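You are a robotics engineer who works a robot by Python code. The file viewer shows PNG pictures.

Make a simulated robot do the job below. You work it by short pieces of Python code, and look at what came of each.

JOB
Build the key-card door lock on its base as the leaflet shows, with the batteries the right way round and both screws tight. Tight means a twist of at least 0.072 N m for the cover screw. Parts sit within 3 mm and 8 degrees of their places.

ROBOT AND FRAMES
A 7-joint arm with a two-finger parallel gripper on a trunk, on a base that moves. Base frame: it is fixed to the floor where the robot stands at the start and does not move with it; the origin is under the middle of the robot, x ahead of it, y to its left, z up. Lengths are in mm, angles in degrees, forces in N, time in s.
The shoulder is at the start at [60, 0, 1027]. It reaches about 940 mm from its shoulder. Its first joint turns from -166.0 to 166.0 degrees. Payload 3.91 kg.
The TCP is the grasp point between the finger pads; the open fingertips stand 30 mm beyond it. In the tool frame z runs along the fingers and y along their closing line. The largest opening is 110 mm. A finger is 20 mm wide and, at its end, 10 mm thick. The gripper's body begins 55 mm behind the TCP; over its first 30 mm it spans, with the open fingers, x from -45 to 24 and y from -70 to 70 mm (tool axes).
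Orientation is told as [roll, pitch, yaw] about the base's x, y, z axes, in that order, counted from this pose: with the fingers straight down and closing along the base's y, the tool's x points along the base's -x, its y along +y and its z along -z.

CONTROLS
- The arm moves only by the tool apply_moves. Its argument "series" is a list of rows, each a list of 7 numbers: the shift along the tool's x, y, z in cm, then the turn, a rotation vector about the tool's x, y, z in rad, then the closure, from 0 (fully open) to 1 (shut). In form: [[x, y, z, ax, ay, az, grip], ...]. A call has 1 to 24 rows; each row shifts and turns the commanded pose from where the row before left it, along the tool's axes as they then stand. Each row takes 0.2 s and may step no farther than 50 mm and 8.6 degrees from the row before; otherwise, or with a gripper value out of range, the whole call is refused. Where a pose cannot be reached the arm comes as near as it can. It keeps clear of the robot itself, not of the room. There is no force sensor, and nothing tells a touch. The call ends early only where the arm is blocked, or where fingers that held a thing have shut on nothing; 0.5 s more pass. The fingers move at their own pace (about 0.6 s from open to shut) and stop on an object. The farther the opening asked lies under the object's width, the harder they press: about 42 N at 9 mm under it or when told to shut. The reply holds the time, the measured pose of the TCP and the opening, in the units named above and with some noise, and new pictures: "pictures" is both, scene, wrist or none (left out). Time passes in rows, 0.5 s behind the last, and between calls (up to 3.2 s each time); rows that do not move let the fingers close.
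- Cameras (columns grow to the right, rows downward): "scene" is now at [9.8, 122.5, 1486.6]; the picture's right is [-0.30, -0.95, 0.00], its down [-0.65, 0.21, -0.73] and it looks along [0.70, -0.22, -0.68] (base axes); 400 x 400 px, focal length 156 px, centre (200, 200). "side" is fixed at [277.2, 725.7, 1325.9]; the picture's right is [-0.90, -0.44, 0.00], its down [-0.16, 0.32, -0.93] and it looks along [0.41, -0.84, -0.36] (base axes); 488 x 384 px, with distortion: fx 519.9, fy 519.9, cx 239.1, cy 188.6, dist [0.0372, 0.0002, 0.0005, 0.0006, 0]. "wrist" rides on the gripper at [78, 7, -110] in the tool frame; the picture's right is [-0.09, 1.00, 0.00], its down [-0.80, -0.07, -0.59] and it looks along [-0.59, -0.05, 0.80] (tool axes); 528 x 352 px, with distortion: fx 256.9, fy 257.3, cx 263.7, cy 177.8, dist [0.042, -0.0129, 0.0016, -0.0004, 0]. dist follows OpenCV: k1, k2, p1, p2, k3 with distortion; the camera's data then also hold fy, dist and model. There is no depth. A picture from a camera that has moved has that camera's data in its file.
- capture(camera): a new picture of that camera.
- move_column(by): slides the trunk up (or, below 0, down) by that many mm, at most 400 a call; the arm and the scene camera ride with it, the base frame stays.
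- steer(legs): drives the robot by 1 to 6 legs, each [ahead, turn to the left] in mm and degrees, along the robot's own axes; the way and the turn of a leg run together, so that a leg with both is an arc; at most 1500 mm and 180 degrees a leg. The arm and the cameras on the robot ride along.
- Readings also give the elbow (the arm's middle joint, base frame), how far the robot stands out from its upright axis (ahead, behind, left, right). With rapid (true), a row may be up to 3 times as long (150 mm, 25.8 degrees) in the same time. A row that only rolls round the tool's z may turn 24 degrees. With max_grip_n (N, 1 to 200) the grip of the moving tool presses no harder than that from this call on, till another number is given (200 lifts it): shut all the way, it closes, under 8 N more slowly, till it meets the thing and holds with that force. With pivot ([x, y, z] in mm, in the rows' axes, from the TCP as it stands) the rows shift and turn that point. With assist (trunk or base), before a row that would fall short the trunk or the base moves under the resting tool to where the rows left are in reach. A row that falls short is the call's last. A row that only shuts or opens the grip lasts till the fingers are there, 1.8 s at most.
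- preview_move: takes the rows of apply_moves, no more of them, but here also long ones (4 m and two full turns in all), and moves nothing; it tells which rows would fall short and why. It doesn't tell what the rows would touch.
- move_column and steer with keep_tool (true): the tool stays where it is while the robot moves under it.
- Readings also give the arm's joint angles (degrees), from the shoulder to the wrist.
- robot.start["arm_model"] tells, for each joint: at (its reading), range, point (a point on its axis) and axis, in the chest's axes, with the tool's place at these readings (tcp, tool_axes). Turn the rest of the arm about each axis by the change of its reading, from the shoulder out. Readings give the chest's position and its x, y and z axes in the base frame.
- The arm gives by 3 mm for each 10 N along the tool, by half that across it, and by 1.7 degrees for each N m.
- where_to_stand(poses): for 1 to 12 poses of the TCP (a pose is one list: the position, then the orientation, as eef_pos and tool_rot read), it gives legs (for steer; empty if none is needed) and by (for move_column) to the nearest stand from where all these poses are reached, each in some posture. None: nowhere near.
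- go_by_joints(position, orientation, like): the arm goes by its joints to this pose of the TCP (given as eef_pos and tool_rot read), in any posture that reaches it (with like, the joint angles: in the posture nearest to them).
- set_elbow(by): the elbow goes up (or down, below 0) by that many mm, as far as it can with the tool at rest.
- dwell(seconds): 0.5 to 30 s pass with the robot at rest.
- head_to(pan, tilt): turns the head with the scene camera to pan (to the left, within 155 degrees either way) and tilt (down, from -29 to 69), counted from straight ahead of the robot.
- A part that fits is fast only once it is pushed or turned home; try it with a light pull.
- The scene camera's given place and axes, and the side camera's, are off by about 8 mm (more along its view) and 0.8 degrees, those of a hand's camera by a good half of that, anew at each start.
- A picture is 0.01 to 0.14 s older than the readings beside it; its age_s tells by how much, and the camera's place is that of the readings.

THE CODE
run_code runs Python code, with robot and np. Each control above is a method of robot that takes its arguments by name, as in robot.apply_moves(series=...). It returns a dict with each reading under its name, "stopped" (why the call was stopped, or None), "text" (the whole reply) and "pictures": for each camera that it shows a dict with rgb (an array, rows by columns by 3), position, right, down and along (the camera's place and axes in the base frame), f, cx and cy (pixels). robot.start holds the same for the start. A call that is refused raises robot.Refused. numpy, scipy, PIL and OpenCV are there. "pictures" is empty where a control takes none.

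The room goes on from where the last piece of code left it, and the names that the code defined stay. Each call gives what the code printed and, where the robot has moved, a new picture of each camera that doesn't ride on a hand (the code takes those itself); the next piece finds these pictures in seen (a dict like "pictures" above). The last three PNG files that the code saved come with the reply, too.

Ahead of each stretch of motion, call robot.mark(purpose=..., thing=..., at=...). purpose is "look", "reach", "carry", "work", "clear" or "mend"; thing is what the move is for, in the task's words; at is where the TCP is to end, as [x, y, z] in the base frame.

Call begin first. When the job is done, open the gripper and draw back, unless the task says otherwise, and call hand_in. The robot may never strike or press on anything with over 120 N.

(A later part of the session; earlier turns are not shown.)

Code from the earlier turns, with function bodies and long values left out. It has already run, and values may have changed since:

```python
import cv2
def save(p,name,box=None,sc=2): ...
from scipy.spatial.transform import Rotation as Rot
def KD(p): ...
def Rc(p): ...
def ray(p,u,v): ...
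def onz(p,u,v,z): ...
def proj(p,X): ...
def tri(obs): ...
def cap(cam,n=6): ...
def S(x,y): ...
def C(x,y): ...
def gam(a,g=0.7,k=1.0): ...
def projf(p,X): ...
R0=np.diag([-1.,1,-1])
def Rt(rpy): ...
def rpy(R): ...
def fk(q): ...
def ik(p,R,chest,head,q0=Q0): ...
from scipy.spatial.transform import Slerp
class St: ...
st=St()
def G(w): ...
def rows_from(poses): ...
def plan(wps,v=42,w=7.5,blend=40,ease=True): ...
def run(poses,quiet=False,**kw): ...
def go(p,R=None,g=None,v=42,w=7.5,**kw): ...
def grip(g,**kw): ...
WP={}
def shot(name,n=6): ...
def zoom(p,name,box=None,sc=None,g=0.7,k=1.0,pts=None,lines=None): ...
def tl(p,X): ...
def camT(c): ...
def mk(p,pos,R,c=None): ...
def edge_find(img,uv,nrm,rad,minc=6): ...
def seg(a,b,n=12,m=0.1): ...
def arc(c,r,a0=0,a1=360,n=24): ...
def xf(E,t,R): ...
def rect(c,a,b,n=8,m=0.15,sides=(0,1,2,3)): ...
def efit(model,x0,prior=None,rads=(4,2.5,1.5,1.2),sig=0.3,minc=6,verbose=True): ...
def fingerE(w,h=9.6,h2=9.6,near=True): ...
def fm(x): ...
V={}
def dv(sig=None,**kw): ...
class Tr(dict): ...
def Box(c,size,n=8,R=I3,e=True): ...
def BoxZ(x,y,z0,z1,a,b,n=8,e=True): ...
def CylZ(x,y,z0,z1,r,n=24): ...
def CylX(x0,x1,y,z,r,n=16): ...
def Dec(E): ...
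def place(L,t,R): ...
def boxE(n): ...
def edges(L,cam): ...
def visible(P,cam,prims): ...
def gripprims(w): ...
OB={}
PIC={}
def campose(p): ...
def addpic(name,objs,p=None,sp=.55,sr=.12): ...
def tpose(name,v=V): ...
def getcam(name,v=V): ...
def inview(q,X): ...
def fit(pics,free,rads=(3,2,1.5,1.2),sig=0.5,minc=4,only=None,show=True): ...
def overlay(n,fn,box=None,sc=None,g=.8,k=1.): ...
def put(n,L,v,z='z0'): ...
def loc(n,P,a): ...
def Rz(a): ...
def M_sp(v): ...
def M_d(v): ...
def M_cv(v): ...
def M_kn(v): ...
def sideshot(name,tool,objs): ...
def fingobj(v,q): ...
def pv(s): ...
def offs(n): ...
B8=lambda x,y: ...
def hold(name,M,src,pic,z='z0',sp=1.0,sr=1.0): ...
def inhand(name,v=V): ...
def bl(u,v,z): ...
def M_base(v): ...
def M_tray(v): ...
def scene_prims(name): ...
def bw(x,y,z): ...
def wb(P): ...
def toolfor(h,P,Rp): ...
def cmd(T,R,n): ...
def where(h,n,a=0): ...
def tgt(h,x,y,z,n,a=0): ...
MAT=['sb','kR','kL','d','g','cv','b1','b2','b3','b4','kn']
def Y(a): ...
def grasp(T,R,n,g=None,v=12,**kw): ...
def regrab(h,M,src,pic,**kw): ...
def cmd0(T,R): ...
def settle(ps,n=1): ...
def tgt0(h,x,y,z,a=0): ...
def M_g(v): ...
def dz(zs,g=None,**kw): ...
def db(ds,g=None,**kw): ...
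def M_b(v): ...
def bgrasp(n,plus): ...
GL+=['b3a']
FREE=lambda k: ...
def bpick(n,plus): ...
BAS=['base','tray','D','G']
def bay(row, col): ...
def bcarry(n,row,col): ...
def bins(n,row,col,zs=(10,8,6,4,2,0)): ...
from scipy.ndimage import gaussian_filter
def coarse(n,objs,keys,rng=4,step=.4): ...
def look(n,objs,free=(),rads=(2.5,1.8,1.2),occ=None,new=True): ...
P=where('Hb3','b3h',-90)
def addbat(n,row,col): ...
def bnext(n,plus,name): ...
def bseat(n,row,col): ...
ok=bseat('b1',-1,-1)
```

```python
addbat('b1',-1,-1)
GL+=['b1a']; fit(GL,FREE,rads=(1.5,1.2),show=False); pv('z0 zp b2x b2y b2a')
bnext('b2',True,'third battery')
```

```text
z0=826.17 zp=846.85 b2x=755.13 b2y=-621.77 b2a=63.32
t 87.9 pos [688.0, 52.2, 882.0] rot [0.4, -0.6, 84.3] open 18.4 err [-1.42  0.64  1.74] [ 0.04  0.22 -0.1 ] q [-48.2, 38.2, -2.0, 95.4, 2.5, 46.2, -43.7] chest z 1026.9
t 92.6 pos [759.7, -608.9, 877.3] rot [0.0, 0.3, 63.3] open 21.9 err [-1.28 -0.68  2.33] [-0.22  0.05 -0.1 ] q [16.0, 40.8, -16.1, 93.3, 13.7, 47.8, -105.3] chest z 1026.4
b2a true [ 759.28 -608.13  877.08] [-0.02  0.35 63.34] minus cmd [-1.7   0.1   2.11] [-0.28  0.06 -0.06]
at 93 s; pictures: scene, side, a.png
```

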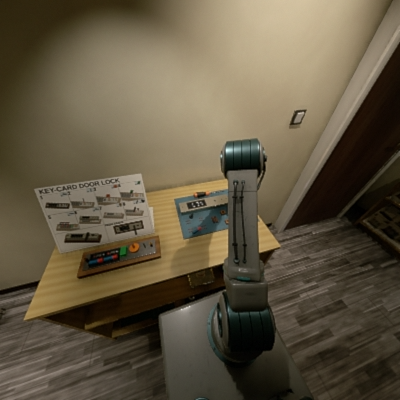

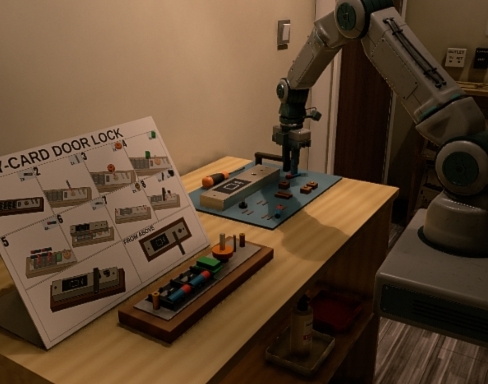

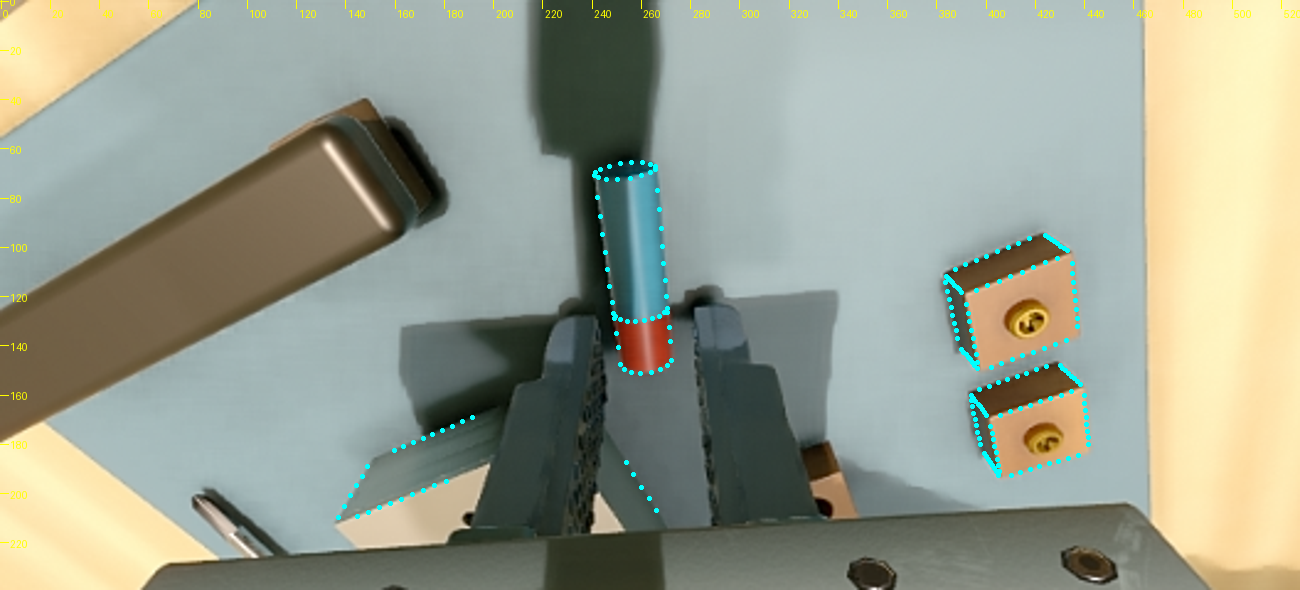

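```python
zoom(WP['b2a'],'c.png',(65,185,125,232),g=.8)
fit(['b2a'],['b2x','b2y','b2a'],rads=(1.5,1.2),show=False)
bpick('b2',True); overlay('b2c','b.png',(0,0,528,240))
if 11<st.last['opening']<15: bcarry('b2',1,1)
```

```text
t 93.8 pos [761.9, -610.3, 861.4] rot [0.1, -0.2, 63.4] open 21.9 err [-0.47 -2.01  4.06] [-0.05  0.06  0.11] q [16.8, 42.5, -15.2, 93.2, 14.3, 46.3, -105.8] chest z 1026.4
b2b true [ 760.41 -608.93  860.67] [ 0.05 -0.18 63.38] minus cmd [-1.96 -0.65  3.33] [-0.09  0.02  0.09]
tool error [ 1.07  0.46 -1.5 ]
t 94.9 pos [762.5, -609.7, 859.9] rot [0.1, -0.2, 63.4] open 13.0 err [-0.59 -2.01  3.76] [-0.05  0.06  0.11] q [16.8, 42.8, -15.1, 92.9, 14.3, 46.3, -105.8] chest z 1026.4
b2c true [ 761.5  -608.51  858.3 ] [ 0.07 -0.19 63.29] minus cmd [-1.59 -0.82  2.16] [-0.07  0.03  0.01]
b2c true [ 761.74 -608.71  858.57] [ 0.12 -0.15 63.36] minus cmd [-1.35 -1.02  2.43] [-0.09  0.1   0.07]
in hand [14.8  -0.49 32.36] [-0.12  0.15 -0.37]
t 99.9 pos [727.2, 102.8, 891.9] rot [0.3, 0.1, 83.8] open 12.9 err [-0.04  0.45  0.35] [-0.18  0.13  0.08] q [-50.0, 45.6, -3.1, 79.2, 2.8, 55.6, -42.0] chest z 1026.3
b2d true [726.89 100.57 893.82] [ 0.47  0.15 83.87] minus cmd [-0.35 -1.77  2.27] [-0.21  0.3   0.15]
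Hb2 in base coords [ 14.68 148.6   14.65] rot [-0.31  0.35 -0.57]
want 15.436823061539654 150.8047382196707 TCP [ 14.4  163.57  46.97]
at 100 s; pictures: scene, side, c.png, b.png, a.png
```

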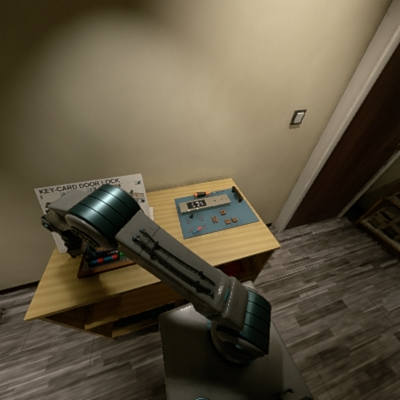

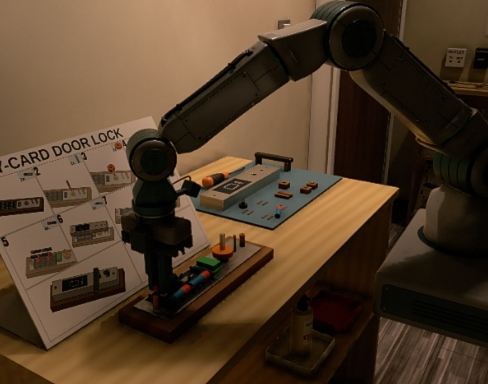

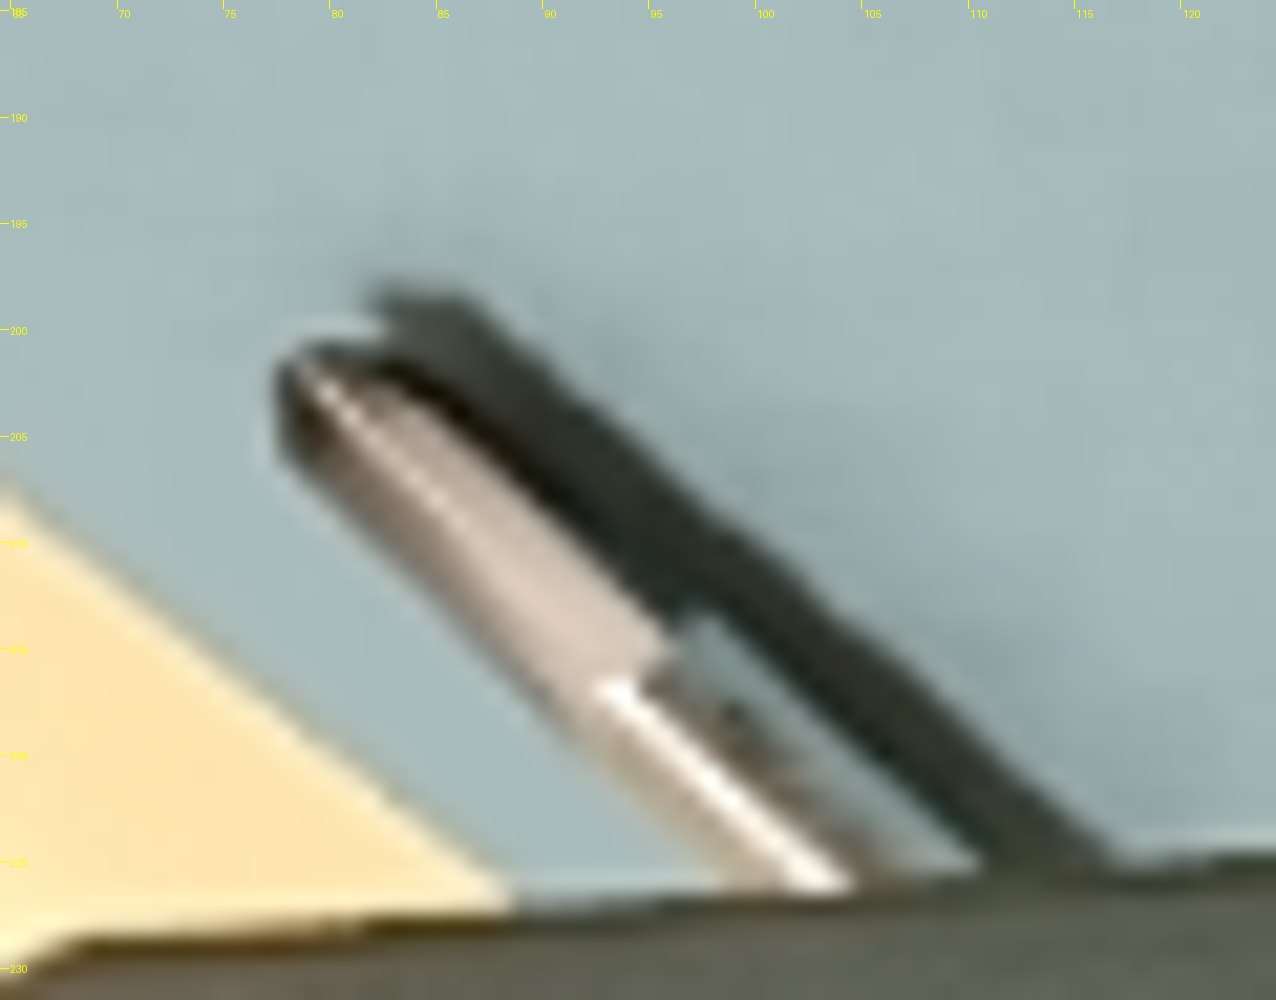

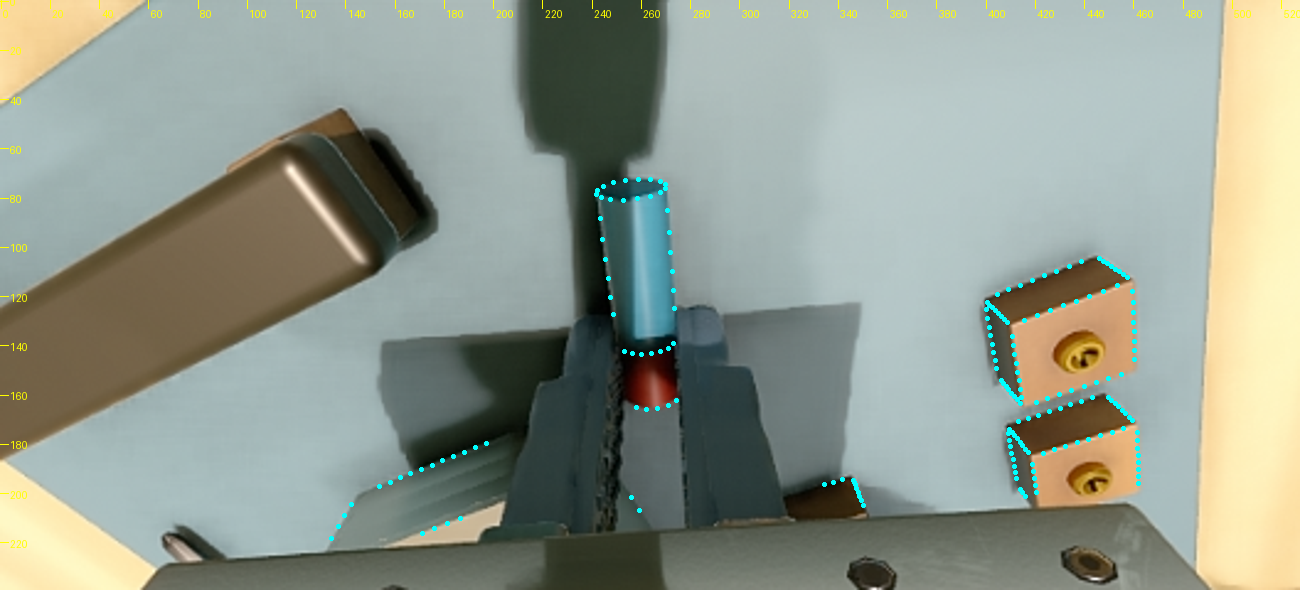

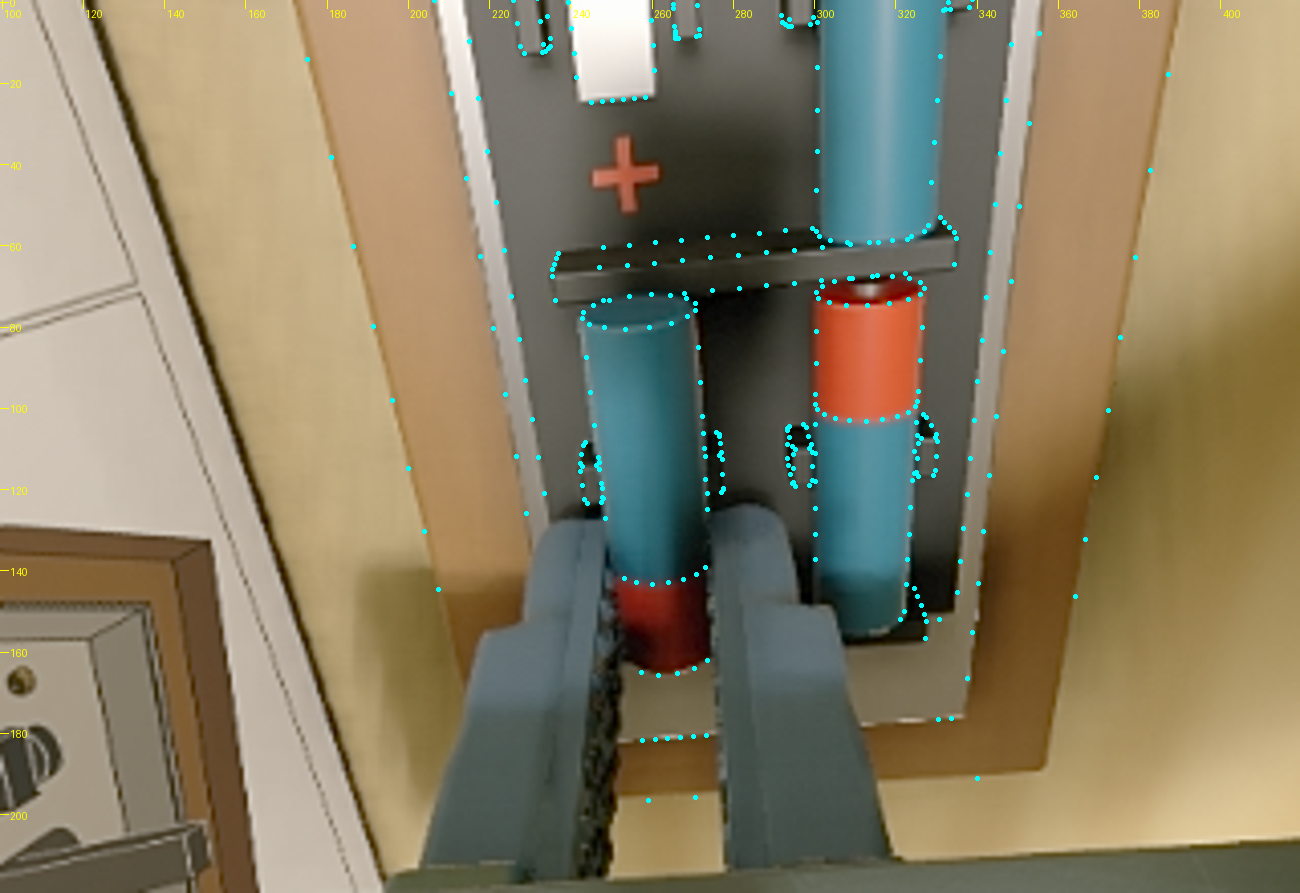

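```python
def bfine(n,row,col):
    x,y,a=bay(row,col)
    for i in range(3):
        P=where('H'+n,n+'d',a)
        if abs(P[0]-x)<.9 and abs(P[1]-y)<.8: return True
        T,R=tgt('H'+n,x+.15*(P[0]-x),y+.15*(P[1]-y),min(P[2],12.6),n+'d',a); run([(T,R,1.0)]*2)
        look(n+'d',BAS+['H'+n],occ=['S'])
if bfine('b2',1,1): ok=bseat('b2',1,1); print(ok)
```

```text
Hb2 in base coords [ 14.68 148.6   14.65] rot [-0.31  0.35 -0.57]
t 100.5 pos [727.5, 104.0, 891.2] rot [0.1, -0.3, 84.2] open 12.9 err [-0.23  0.    1.62] [-0.06  0.27 -0.09] q [-49.8, 45.7, -2.8, 79.2, 2.9, 55.0, -42.4] chest z 1026.3
b2d true [727.4  102.64 891.18] [ 0.18 -0.28 84.24] minus cmd [-0.33 -1.36  1.6 ] [-0.07  0.36 -0.06]
Hb2 in base coords [ 15.2  150.96  11.89] rot [ 0.13  0.07 -0.21]
t 102.1 pos [728.0, 102.7, 881.5] rot [0.0, 0.0, 84.4] open 12.9 err [ 0.13 -1.2   7.35] [-0.23  0.26 -0.1 ] q [-49.9, 46.7, -2.8, 79.1, 2.7, 54.2, -42.2] chest z 1027.1
b2e true [727.54 102.56 881.46] [ 0.16 -0.03 84.34] minus cmd [-0.33 -1.34  7.31] [-0.19  0.41 -0.16]
Hb2 in base coords [ 15.39 150.76   2.24] rot [-0.12  0.04 -0.1 ]
t 102.9 pos [726.7, 103.5, 881.2] rot [0.0, -0.5, 84.2] open 13.0 err [-1.17 -0.4  12.05] [ 0.26  0.21 -0.3 ] q [-49.8, 46.8, -2.7, 79.1, 2.7, 53.9, -42.3] chest z 1027.5
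b2g true [727.56 102.49 881.06] [ 0.13 -0.27 84.31] minus cmd [-0.3  -1.42 11.91] [ 0.05  0.36 -0.19]
Hb2 in base coords [ 15.43 150.82   1.78] rot [ 0.12  0.01 -0.13]
t 103.7 pos [726.8, 103.5, 881.4] rot [0.2, -0.2, 84.3] open 12.9 err [-1.07 -0.4   0.64] [-0.01  0.44 -0.2 ] q [-49.7, 46.6, -2.6, 79.2, 2.7, 54.3, -42.3] chest z 1025.6
b2h true [727.76 102.56 880.91] [ 0.42 -0.1  84.39] minus cmd [-0.11 -1.35  0.15] [-0.09  0.66 -0.11]
Hb2 in base coords [ 15.47 150.82   1.67] rot [-0.05  0.3  -0.05]
True
at 104 s; pictures: scene, side, b.png
```

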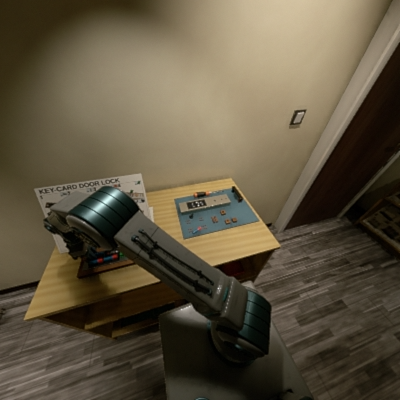

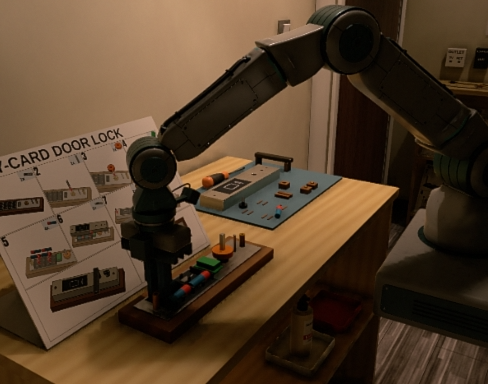

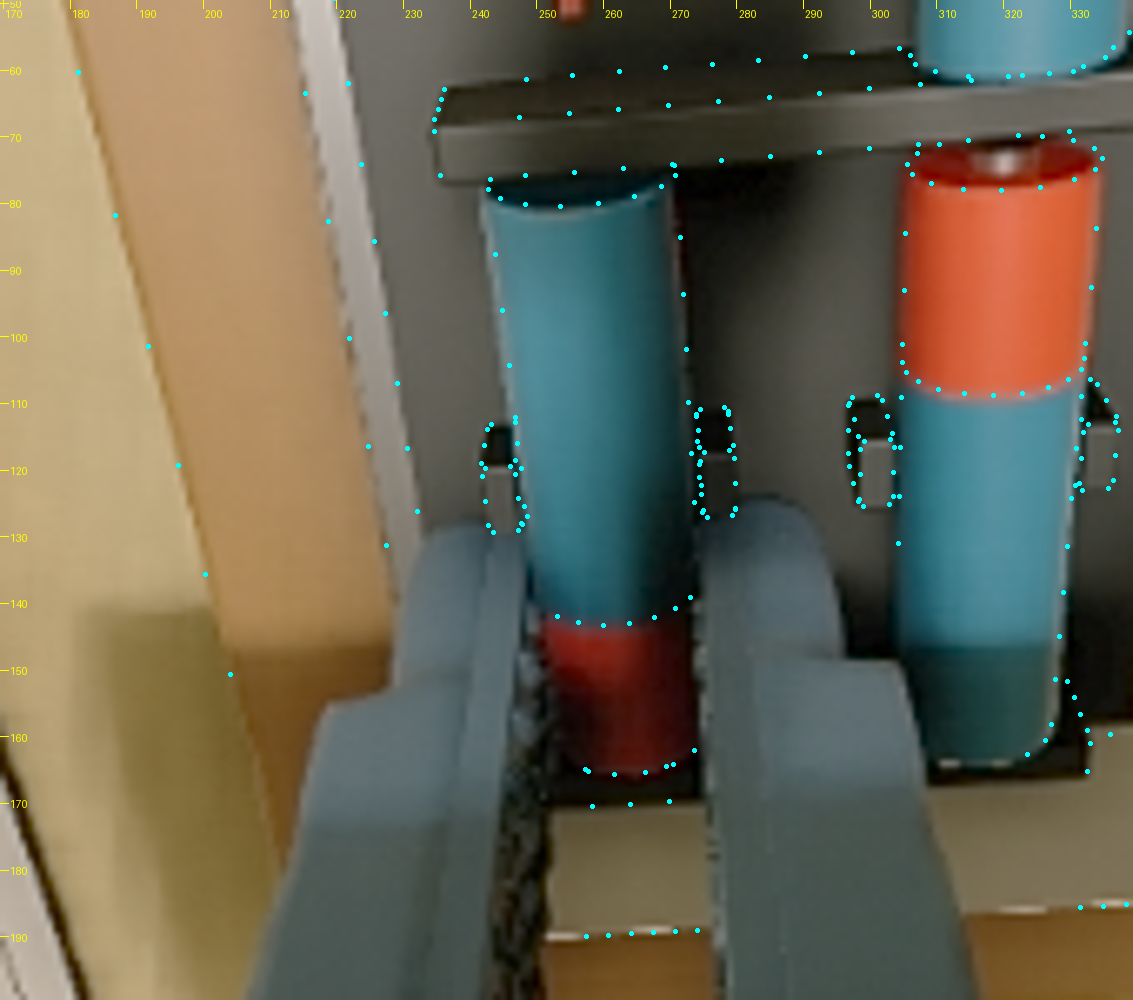

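```python
addbat('b2',1,1)
from scipy.interpolate import PchipInterpolator
def curve(P,blend=30,n=400):
    """dense polyline with rounded corners"""
    P=[np.array(p,float) for p in P]; out=[P[0]]
    for i in range(1,len(P)-1):
        a,b=P[i-1]-P[i],P[i+1]-P[i]; la,lb=np.linalg.norm(a),np.linalg.norm(b)
        bl_=blend[i-1] if not np.isscalar(blend) else (blend,blend)
        A=P[i]+a/la*min(bl_[0],la*.95 if i==1 else la/2); B=P[i]+b/lb*min(bl_[1],lb*.95 if i==len(P)-2 else lb/2)
        out+=[(1-u)**2*A+2*u*(1-u)*P[i]+u*u*B for u in np.linspace(0,1,20)]
    out=np.array(out+[P[-1]]); s=np.r_[0,np.cumsum(np.linalg.norm(np.diff(out,axis=0),axis=1))]
    return (lambda t:np.array([np.interp(t,s,out[:,k]) for k in range(3)])),s[-1]
def flow(P,R,g=None,blend=30,v=45,w=8.45,hold0=2,hold1=1):
    """one flowing move; the turn and the fingers run over the middle rows"""
    f,L=curve([st.p]+list(P),blend); ang=np.degrees(Rot.from_matrix(st.R.T@R).magnitude()); sl=Slerp([0,1],Rot.from_matrix([st.R,R])); g=st.g if g is None else g
    n=max(4,int(np.ceil(ang/w))+hold0+hold1)
    while True:
        wt=np.array([min(1,(i+1)/2.5,(n-i)/3.) for i in range(n)])
        if wt.sum()*v>=L: break
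        n+=1
    s=np.cumsum(wt)/wt.sum()*L; u=np.clip((np.arange(1,n+1)-hold0)/(n-hold0-hold1),0,1)
    return [(f(a),sl(b).as_matrix(),float(st.g+(g-st.g)*b)) for a,b in zip(s,u)]
robot.mark(purpose='clear',thing='battery',at=(st.p+[0,0,75]).tolist())
run([(st.p-[0,0,1.3],st.R,G(18))]*3)
T,R=bgrasp('b4',True)
robot.mark(purpose='reach',thing='fourth battery',at=T.tolist())
st.off=np.array([-0.6,-0.3,1.5])
T,R=cmd0(T,R)
ps=settle(flow([st.p+[0,0,80],T+[0,0,85],T+[0,0,17]],R,G(22),blend=[(40,50),(80,45)])); print(len(ps))
run(ps); look('b4a',[o for o in MAT]); overlay('b4a','a.png',(0,0,528,240))
```

```text
t 104.4 pos [728.3, 105.1, 881.6] rot [-0.3, 0.1, 84.3] open 17.9 err [0.43 1.2  2.14] [-0.36 -0.03 -0.2 ] q [-50.1, 46.7, -2.8, 79.1, 2.3, 54.1, -41.9] chest z 1025.9
23
t 109.3 pos [698.1, -367.0, 877.6] rot [-0.2, -0.1, -73.7] open 20.7 err [-1.75  0.68  2.93] [-0.1   0.08 -0.06] q [-31.9, 30.8, -41.4, 122.7, 33.0, 38.1, 37.0] chest z 1025.6
b4a true [ 700.19 -367.    875.56] [ -0.09  -0.15 -73.58] minus cmd [0.34 0.68 0.89] [-0.12 -0.03  0.06]
at 109 s; pictures: scene, side, a.png
```

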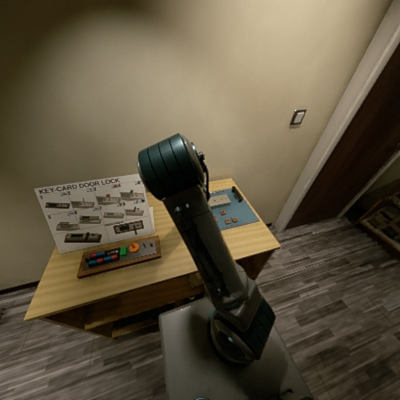

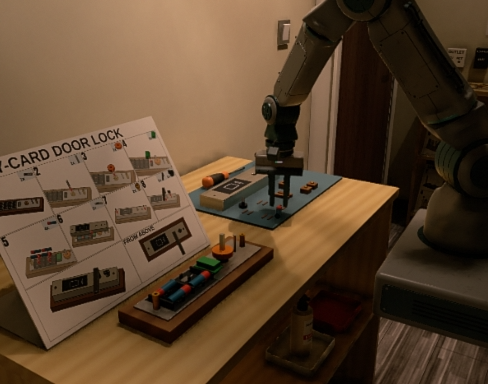

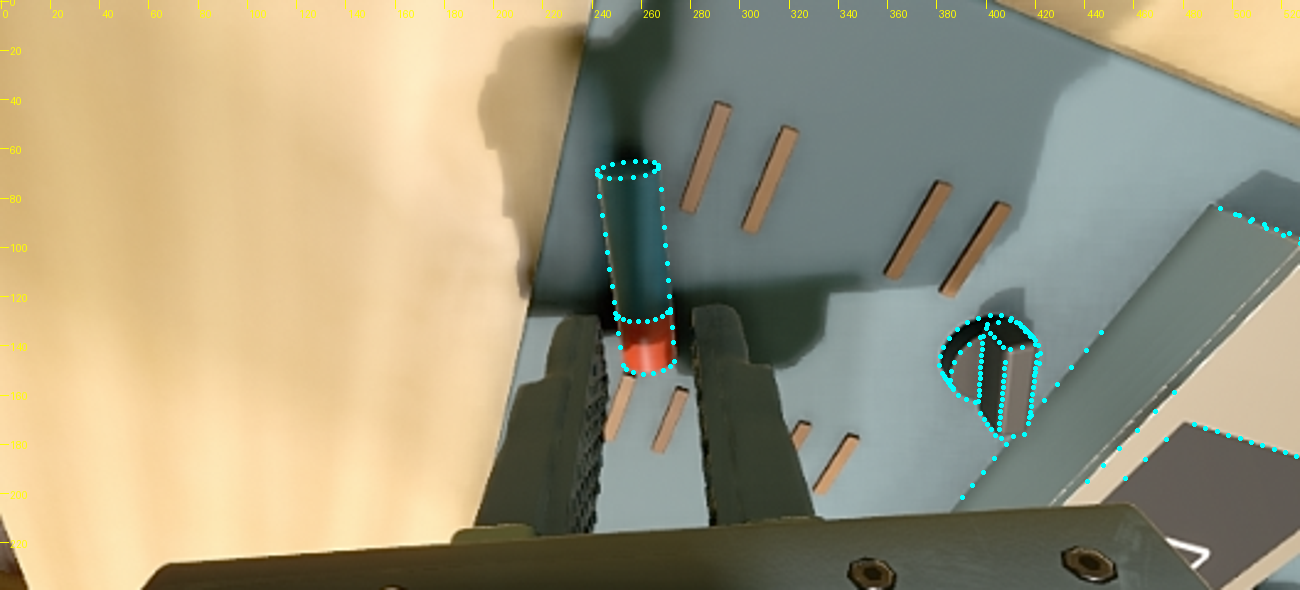

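```python
GL+=['b2a','b4a']; fit(GL,FREE,rads=(1.5,1.2),show=False); pv('z0 zp b4x b4y b4a knx kny kna knR knH knA knB knT c0 c1 c2 c3 c4 c5'); offs('b4a')
T,R=bgrasp('b4',True); c1=cmd(T,R,'b4a')
ps=settle(plan([(c1[0],c1[1],None)],v=10)); run(ps)
look('b4b',MAT); e=R.T@(tpose('b4b')[0]-T); print('tool error',e)
ps=[(st.p-R@e*.8,st.R,st.g)]*2 if abs(e[0])>.9 or abs(e[2])>1.3 else []
ps.append((ps[-1][0] if ps else st.p,st.R,1.0)); run(ps)
look('b4c',MAT,['b4x','b4y','b4a']); hold('Hb4',M_b,'b4','b4c'); print(inhand('Hb4')[0]); MAT.remove('b4'); overlay('b4c','b.png',(150,0,528,240))
def bcarry(n,row,col):
    x,y,a=bay(row,col); T,R=tgt0('H'+n,x,y,14,a)
    robot.mark(purpose='carry',thing='battery',at=(T-[0,0,12]).tolist())
    run(settle(flow([st.p+[0,0,105],T+[0,0,70],T],R,blend=[(60,70),(45,45)])))
    p=look(n+'d',BAS+['H'+n],occ=['S']); fit([n+'d'],['H'+n+'_0','H'+n+'_1','H'+n+'_5'],rads=(1.5,1.2),show=False)
    where('H'+n,n+'d',a); print('want',x,y,'TCP',wb(tpose(n+'d')[0])); overlay(n+'d','a.png',(0,0,420,230),g=.6)
if 11<st.last['opening']<15: bcarry('b4',1,-1)
```

```text
z0=825.89 zp=846.73 b4x=694.39 b4y=-353.68 b4a=-73.47 knx=791.51 kny=-360.69 kna=25.13 knR=11.04 knH=7.99 knA=6.88 knB=26.82 knT=21.14 c0=-3.93 c1=0.41 c2=3.97 c3=0.27 c4=-0.01 c5=0.24
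b4a true [ 700.03 -366.97  875.76] [ -0.09  -0.1  -73.62] minus cmd [0.18 0.71 1.09] [-0.07 -0.02  0.02]
t 110.5 pos [699.3, -366.7, 860.8] rot [-0.2, -0.1, -73.7] open 20.7 err [0.29 1.92 3.  ] [-0.23  0.14 -0.21] q [-30.0, 32.7, -39.3, 122.9, 35.1, 36.1, 35.1] chest z 1025.6
b4b true [ 700.5  -367.93  860.01] [ -0.13  -0.1  -73.57] minus cmd [1.49 0.69 2.21] [-0.2   0.08 -0.07]
tool error [-0.39  1.25 -1.12]
t 111.0 pos [699.3, -366.6, 861.0] rot [-0.2, -0.2, -73.7] open 12.9 err [0.29 2.02 3.2 ] [-0.32  0.12 -0.21] q [-30.1, 32.7, -39.3, 122.9, 35.1, 36.1, 35.1] chest z 1025.6
b4c true [ 700.11 -367.43  860.16] [ -0.13  -0.15 -73.59] minus cmd [1.1  1.19 2.36] [-0.25  0.06 -0.1 ]
[15.59 -0.65 34.23]
t 115.9 pos [722.0, 50.2, 896.3] rot [0.0, 0.2, 83.9] open 12.8 err [0.59 2.09 2.8 ] [-0.28  0.08  0.11] q [-47.7, 40.0, -4.2, 89.5, 3.4, 50.7, -45.9] chest z 1026.1
b4d true [720.51  49.45 895.94] [-0.09  0.23 83.9 ] minus cmd [-0.9   1.34  2.44] [-0.33 -0.    0.11]
Hb4 in base coords [14.58 96.39 15.05] rot [-0.38  0.03 -0.17]
want 15.425678623601058 95.02025693672744 TCP [ 14.09 112.1   49.21]
at 116 s; pictures: scene, side, b.png, a.png
```

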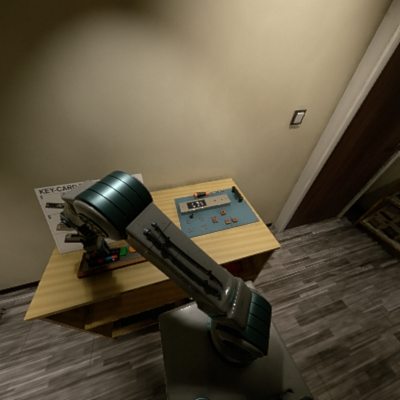

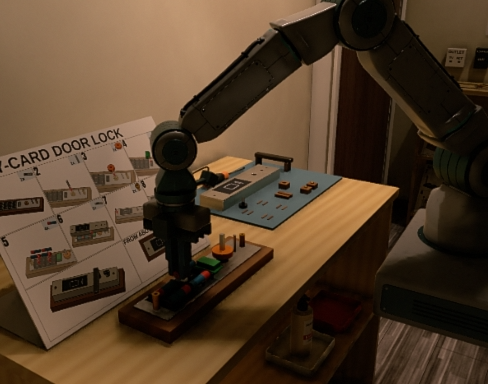

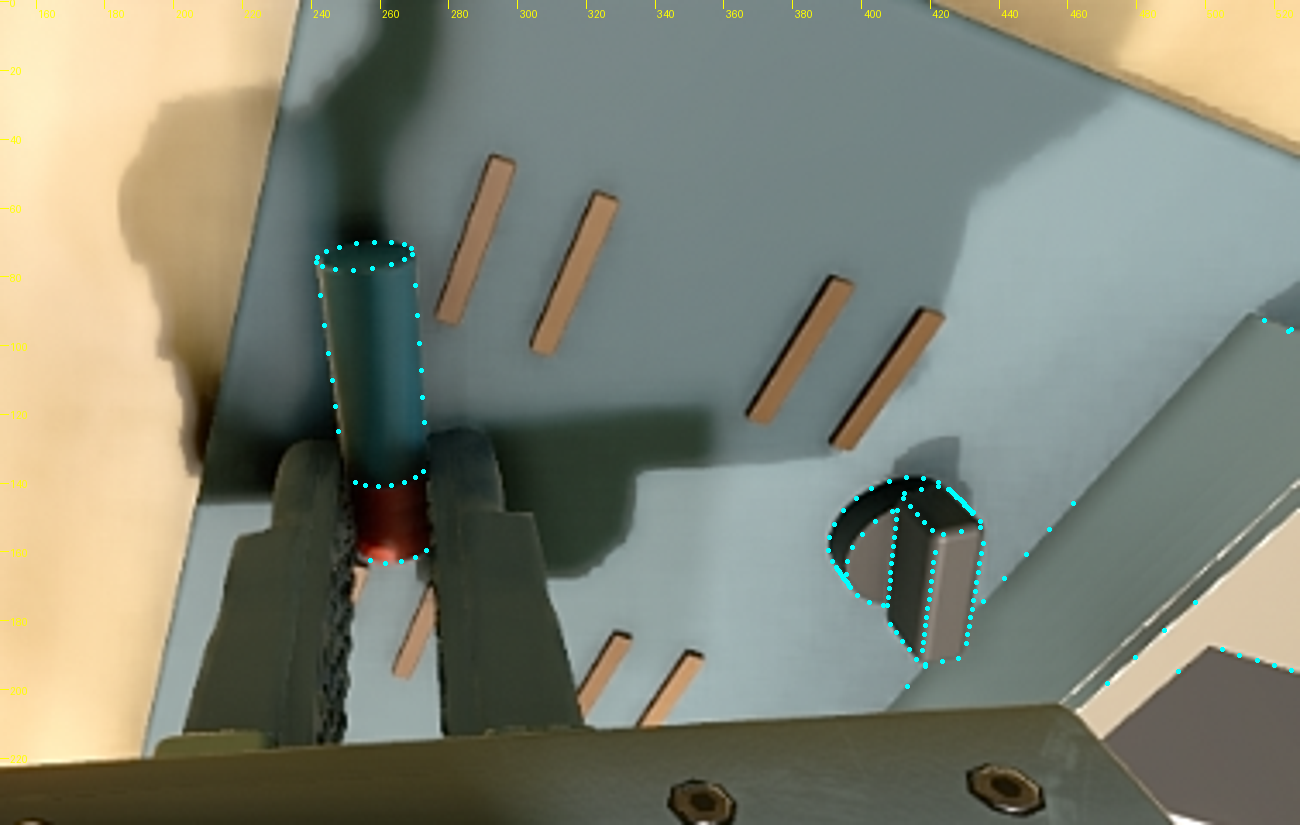

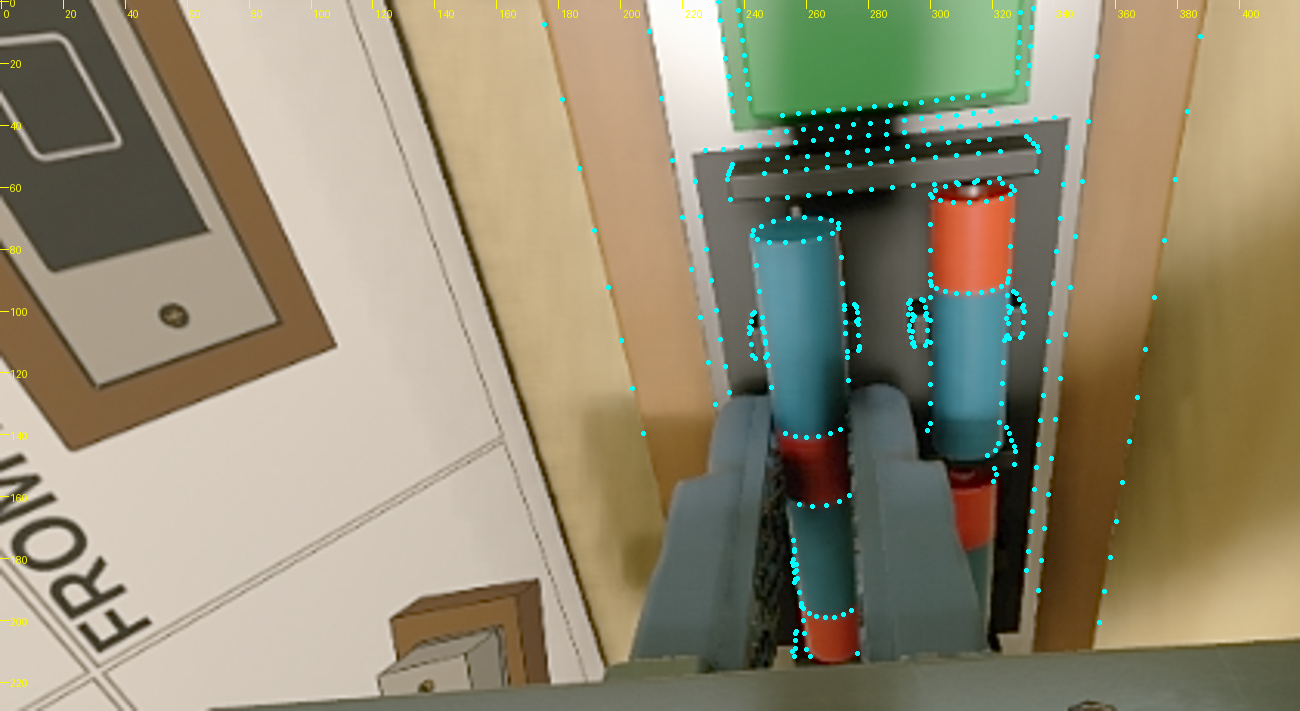

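```python
NUB=0.7
if bfine('b4',1,-1): ok=bseat('b4',1,-1); print(ok)
```

```text
Hb4 in base coords [14.58 96.39 15.05] rot [-0.38  0.03 -0.17]
t 116.6 pos [720.9, 49.0, 892.8] rot [-0.3, -0.5, 84.0] open 12.8 err [-0.99  2.43  1.64] [ 0.01 -0.21  0.04] q [-47.3, 39.9, -4.0, 90.1, 3.6, 49.7, -46.3] chest z 1026.1
b4d true [721.    47.52 893.18] [-0.36 -0.39 83.78] minus cmd [-0.89  0.95  2.03] [-0.11 -0.26 -0.17]
Hb4 in base coords [15.42 94.9  12.12] rot [ 0.24 -0.23 -0.28]
t 118.2 pos [721.6, 49.3, 882.4] rot [0.4, -0.2, 84.5] open 12.8 err [-0.39  2.58  6.93] [-0.01  0.25  0.26] q [-46.8, 41.2, -3.6, 89.8, 3.6, 49.2, -47.0] chest z 1026.4
b4e true [721.16  47.59 882.67] [ 0.37 -0.22 84.38] minus cmd [-0.83  0.88  7.2 ] [0.01 0.23 0.14]
Hb4 in base coords [15.28 94.89  1.65] rot [0.07 0.5  0.31]
t 118.9 pos [721.5, 49.2, 881.9] rot [0.2, -0.3, 84.3] open 12.8 err [-0.49  2.48 11.43] [0.07 0.05 0.06] q [-46.8, 41.3, -3.5, 90.0, 3.6, 48.8, -46.9] chest z 1026.4
b4g true [721.07  47.55 882.22] [ 0.13 -0.35 84.28] minus cmd [-0.92  0.84 11.75] [ 0.12 -0.02  0.04]
Hb4 in base coords [15.31 94.92  1.16] rot [0.2  0.26 0.22]
t 119.7 pos [721.7, 49.2, 882.2] rot [0.5, -0.3, 84.3] open 12.8 err [-0.29  2.48  0.71] [0.1  0.34 0.06] q [-46.6, 41.0, -3.3, 90.1, 3.7, 49.1, -47.0] chest z 1026.2
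b4h true [721.22  47.58 882.29] [ 0.45 -0.35 84.32] minus cmd [-0.76  0.86  0.8 ] [0.15 0.29 0.08]
Hb4 in base coords [15.29 94.96  1.24] rot [0.19 0.58 0.26]
True
at 120 s; pictures: scene, side, b.png
```

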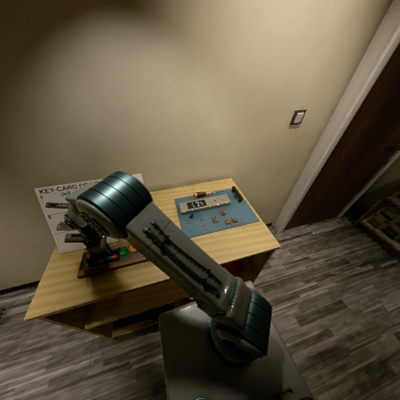

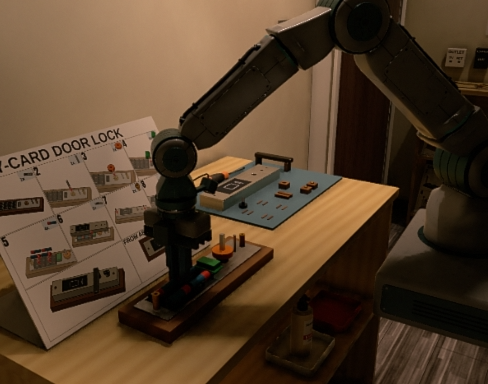

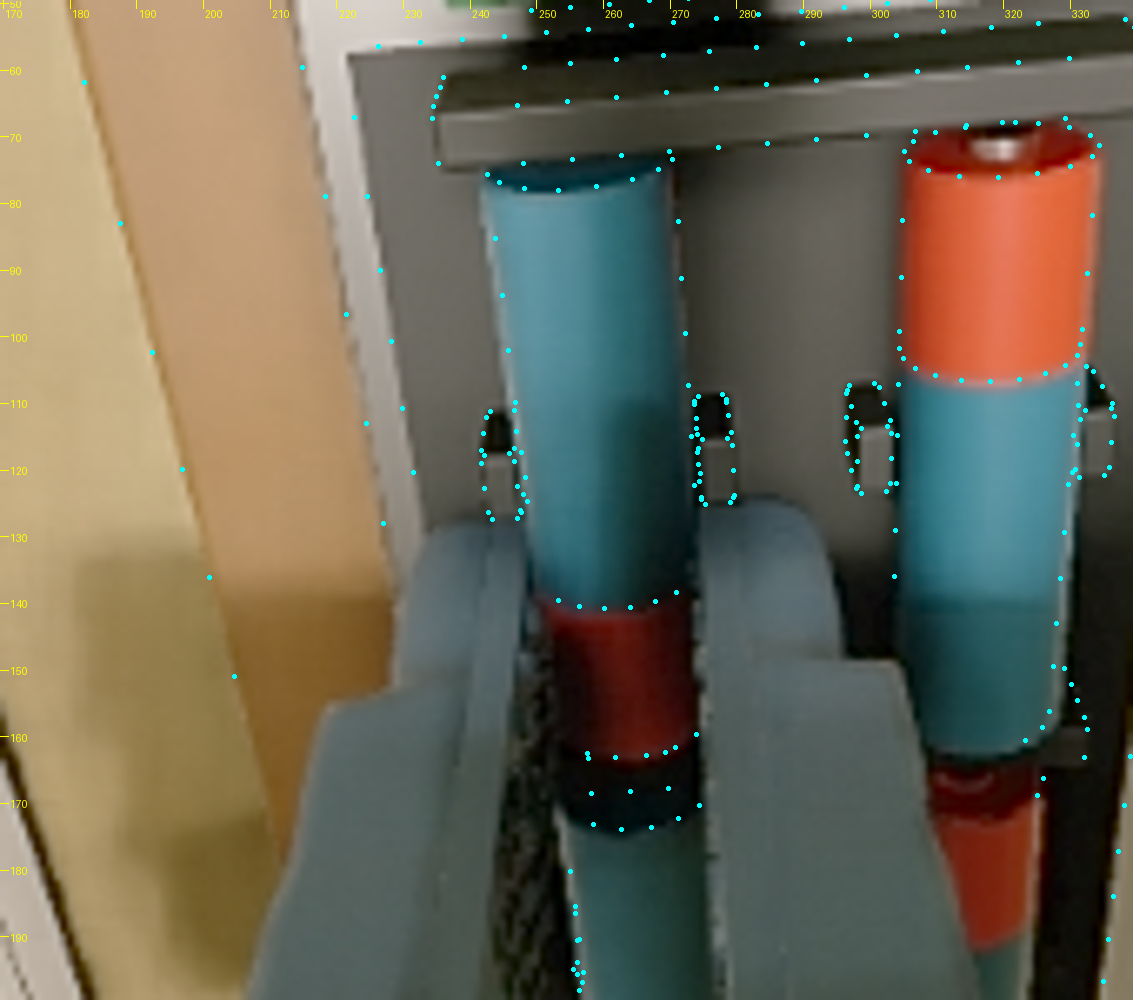

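```python
addbat('b4',1,-1)
robot.mark(purpose='clear',thing='battery',at=(st.p+[0,0,75]).tolist())
run([(st.p-[0,0,1.3],st.R,G(18))]*3)
Rcv=Y(V['cva']+90); Tcv=np.array([V['cvx'],V['cvy'],V['z0']+30+9])-Rcv@[-4,-.55,0]
robot.mark(purpose='reach',thing='cover',at=Tcv.tolist())
T,R=cmd0(Tcv,Rcv)
run(settle(flow([st.p+[0,0,80],T+[0,0,95],T+[0,0,50]],R,G(90),blend=[(30,40),(80,40)],hold0=3)))
look('c1',MAT); overlay('c1','a.png',(0,0,528,240))
a,s=getcam('h1'),getcam('s0')
LP=np.array([tri([(a,*u),(s,*B8(*w))])[0] for u,w in [((418,165),(312,333)),((430.5,203.3),(230,165)),((356.5,179),(475,183)),((398,176),(360,250)),((403,195),(322,165)),((359.8,197.5),(438,103))]]); print(LP)
o=LP[2:].mean(0); up=LP[1]-LP[0]; lf=LP[3]+LP[4]-LP[2]-LP[5]
dv(5,Lx=o[0],Ly=o[1],Lz=o[2],La=np.degrees(np.arctan2(-lf[0],lf[1])),Lt=np.degrees(np.arcsin(up[2]/np.linalg.norm(up))))
def LR(v): return Rz(v['La'])@cv2.Rodrigues(np.radians([0,-v['Lt'],0]))[0]
def onL(q,u,v_):
    o,d=ray(q,u,v_); c=np.array([V['Lx'],V['Ly'],V['Lz']]); R=LR(V); o=R.T@(o-c); d=R.T@d; return (o-d*o[2]/d[2])[:2]
pv('La Lt'); print([onL(a,*u) for u in [(418,165),(430.5,203.3),(356.5,179),(403,195),(412.5,172),(420,196.5),(327.5,152.5),(341.7,192.7)]],onL(s,*B8(652,127)))
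```

```text
t 120.6 pos [721.4, 47.2, 881.7] rot [0.1, -0.3, 84.3] open 17.7 err [-0.59  0.48  1.51] [ 0.06 -0.05  0.06] q [-46.8, 40.9, -3.5, 90.5, 3.4, 48.7, -46.8] chest z 1026.5
t 124.4 pos [843.8, -468.2, 912.9] rot [0.4, -0.2, 83.3] open 89.8 err [ 2.47 -1.24 -0.49] [ 0.3   0.29 -0.05] q [3.4, 40.1, -11.1, 86.7, 8.9, 54.3, -105.0] chest z 1026.6
c1 true [ 842.81 -468.4   912.42] [ 0.36 -0.22 83.41] minus cmd [ 1.48 -1.44 -0.97] [0.32 0.26 0.06]
[[808.1   17.33 855.05]
 [829.95  15.04 892.88]
 [806.26 -50.15 864.  ]
 [810.65  -6.9  864.87]
 [821.23  -8.63 884.16]
 [817.04 -51.92 882.66]]
La=-5.66 Lt=59.85
[array([-21.39,  45.62]), array([22.21, 45.5 ]), array([-11.3 , -21.48]), array([11.16, 21.63]), array([-13.77,  37.88]), array([14.2 , 37.64]), array([-47.53, -47.55]), array([  3.11, -39.96])] [-22.93 -86.09]
at 124 s; pictures: scene, side, a.png
```

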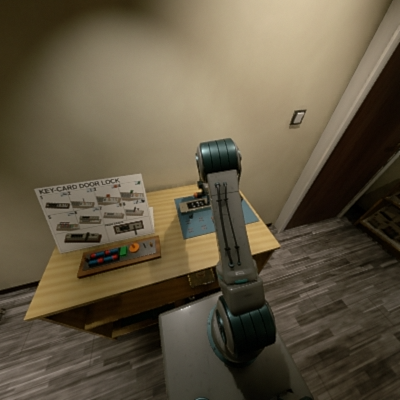

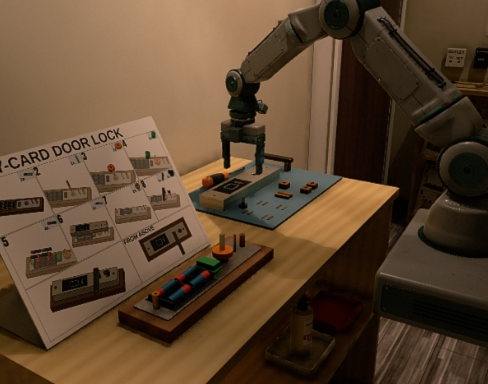

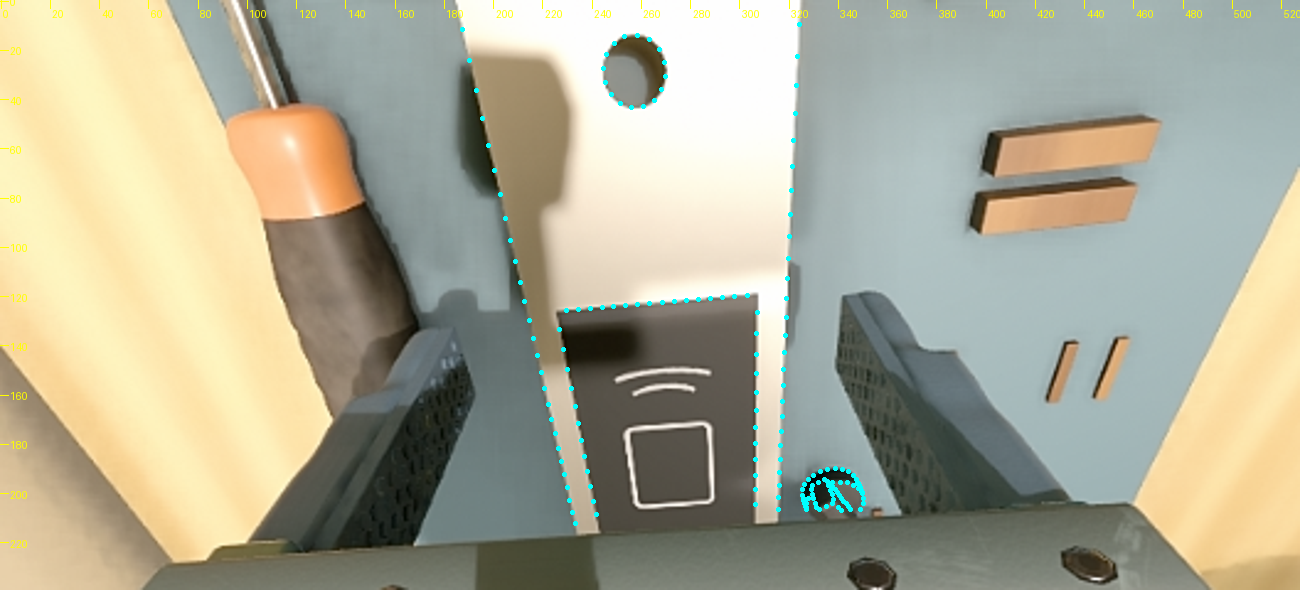

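```python
dv(2,L1a=22.4,L1b=43.2,L2a=43.5,L2b=131,L2y=-20,L3a=28.2,L3b=115,L4a=50.6,L4x=-22.2,L4b=7.6,L4y=-43.8)
def M_L(v):
    return [Dec(np.concatenate([rect([0,0,0],v['L1a'],v['L1b'],10,.08),rect([0,v['L2y'],0],v['L2a'],v['L2b'],16,.05),rect([0,v['L2y'],0],v['L3a'],v['L3b'],16,.05),rect([v['L4x'],v['L4y'],0],v['L4a'],v['L4b'],8)]))]
OB['L']=lambda v,q:place(M_L(v),[v['Lx'],v['Ly'],v['Lz']],LR(v))
for n in('h1','s0','d3','b4d','b4e','g3'): PIC[n]['objs'].append('L')
GL+=['c1','d3','b4d','b2d']; PIC['d3']['objs'].remove('S')
fit(['h1','s0','d3','b4d','b4e'],['L*'],show=False)
fit(GL,FREE,rads=(1.5,1.2),show=False); pv('z0 zp Bx By Ba cvx cvy cva cA cB cH h1 h2 h3 h4 r1 r2 r3 poy poy2 piy wy plA plB poH piH c0 c1 c2 c3 c4 c5 La Lt'); offs('c1')
overlay('b4d','b.png',(0,0,200,200))
Rcv=Y(V['cva']+90); Tcv=np.array([V['cvx'],V['cvy'],V['z0']+30+8])-Rcv@[-4,-.55,0]
grasp(Tcv,Rcv,'c1',g=G(84),v=16)
look('c2',MAT); overlay('c2','a.png',(0,0,528,240)); hold('Hc',M_cv,'cv','c2'); print(inhand('Hc')[0],np.degrees(Rot.from_matrix(R0@inhand('Hc')[1]).as_rotvec()))
```

```text
z0=825.96 zp=846.67 Bx=693.21 By=-60.01 Ba=-6.70 cvx=841.90 cvy=-463.13 cva=-6.71 cA=71.92 cB=291.50 cH=29.71 h1=-130.86 h2=-102.91 h3=-59.97 h4=130.76 r1=2.98 r2=3.92 r3=6.99 poy=-70.65 poy2=190.60 piy=-42.84 wy=59.88 plA=72.49 plB=291.58 poH=26.84 piH=35.87 c0=-3.81 c1=0.34 c2=3.81 c3=0.27 c4=-0.06 c5=0.20 La=-7.18 Lt=59.94
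c1 true [ 842.91 -468.31  912.5 ] [ 0.35 -0.17 83.41] minus cmd [ 1.58 -1.35 -0.89] [0.26 0.25 0.06]
t 126.8 pos [842.0, -465.6, 864.7] rot [-0.1, 0.4, 83.3] open 71.7 err [ 2.7   0.09 -0.15] [-0.15  0.2   0.07] q [3.5, 43.6, -10.3, 89.2, 9.0, 47.9, -104.7] chest z 1026.7
c2 true [ 841.1  -465.56  864.88] [-0.11  0.48 83.4 ] minus cmd [1.8  0.13 0.02] [-0.23  0.2   0.18]
[-2.83 -0.43 38.89] [  0.47  -0.29 -90.11]
at 127 s; pictures: scene, side, b.png, a.png
```

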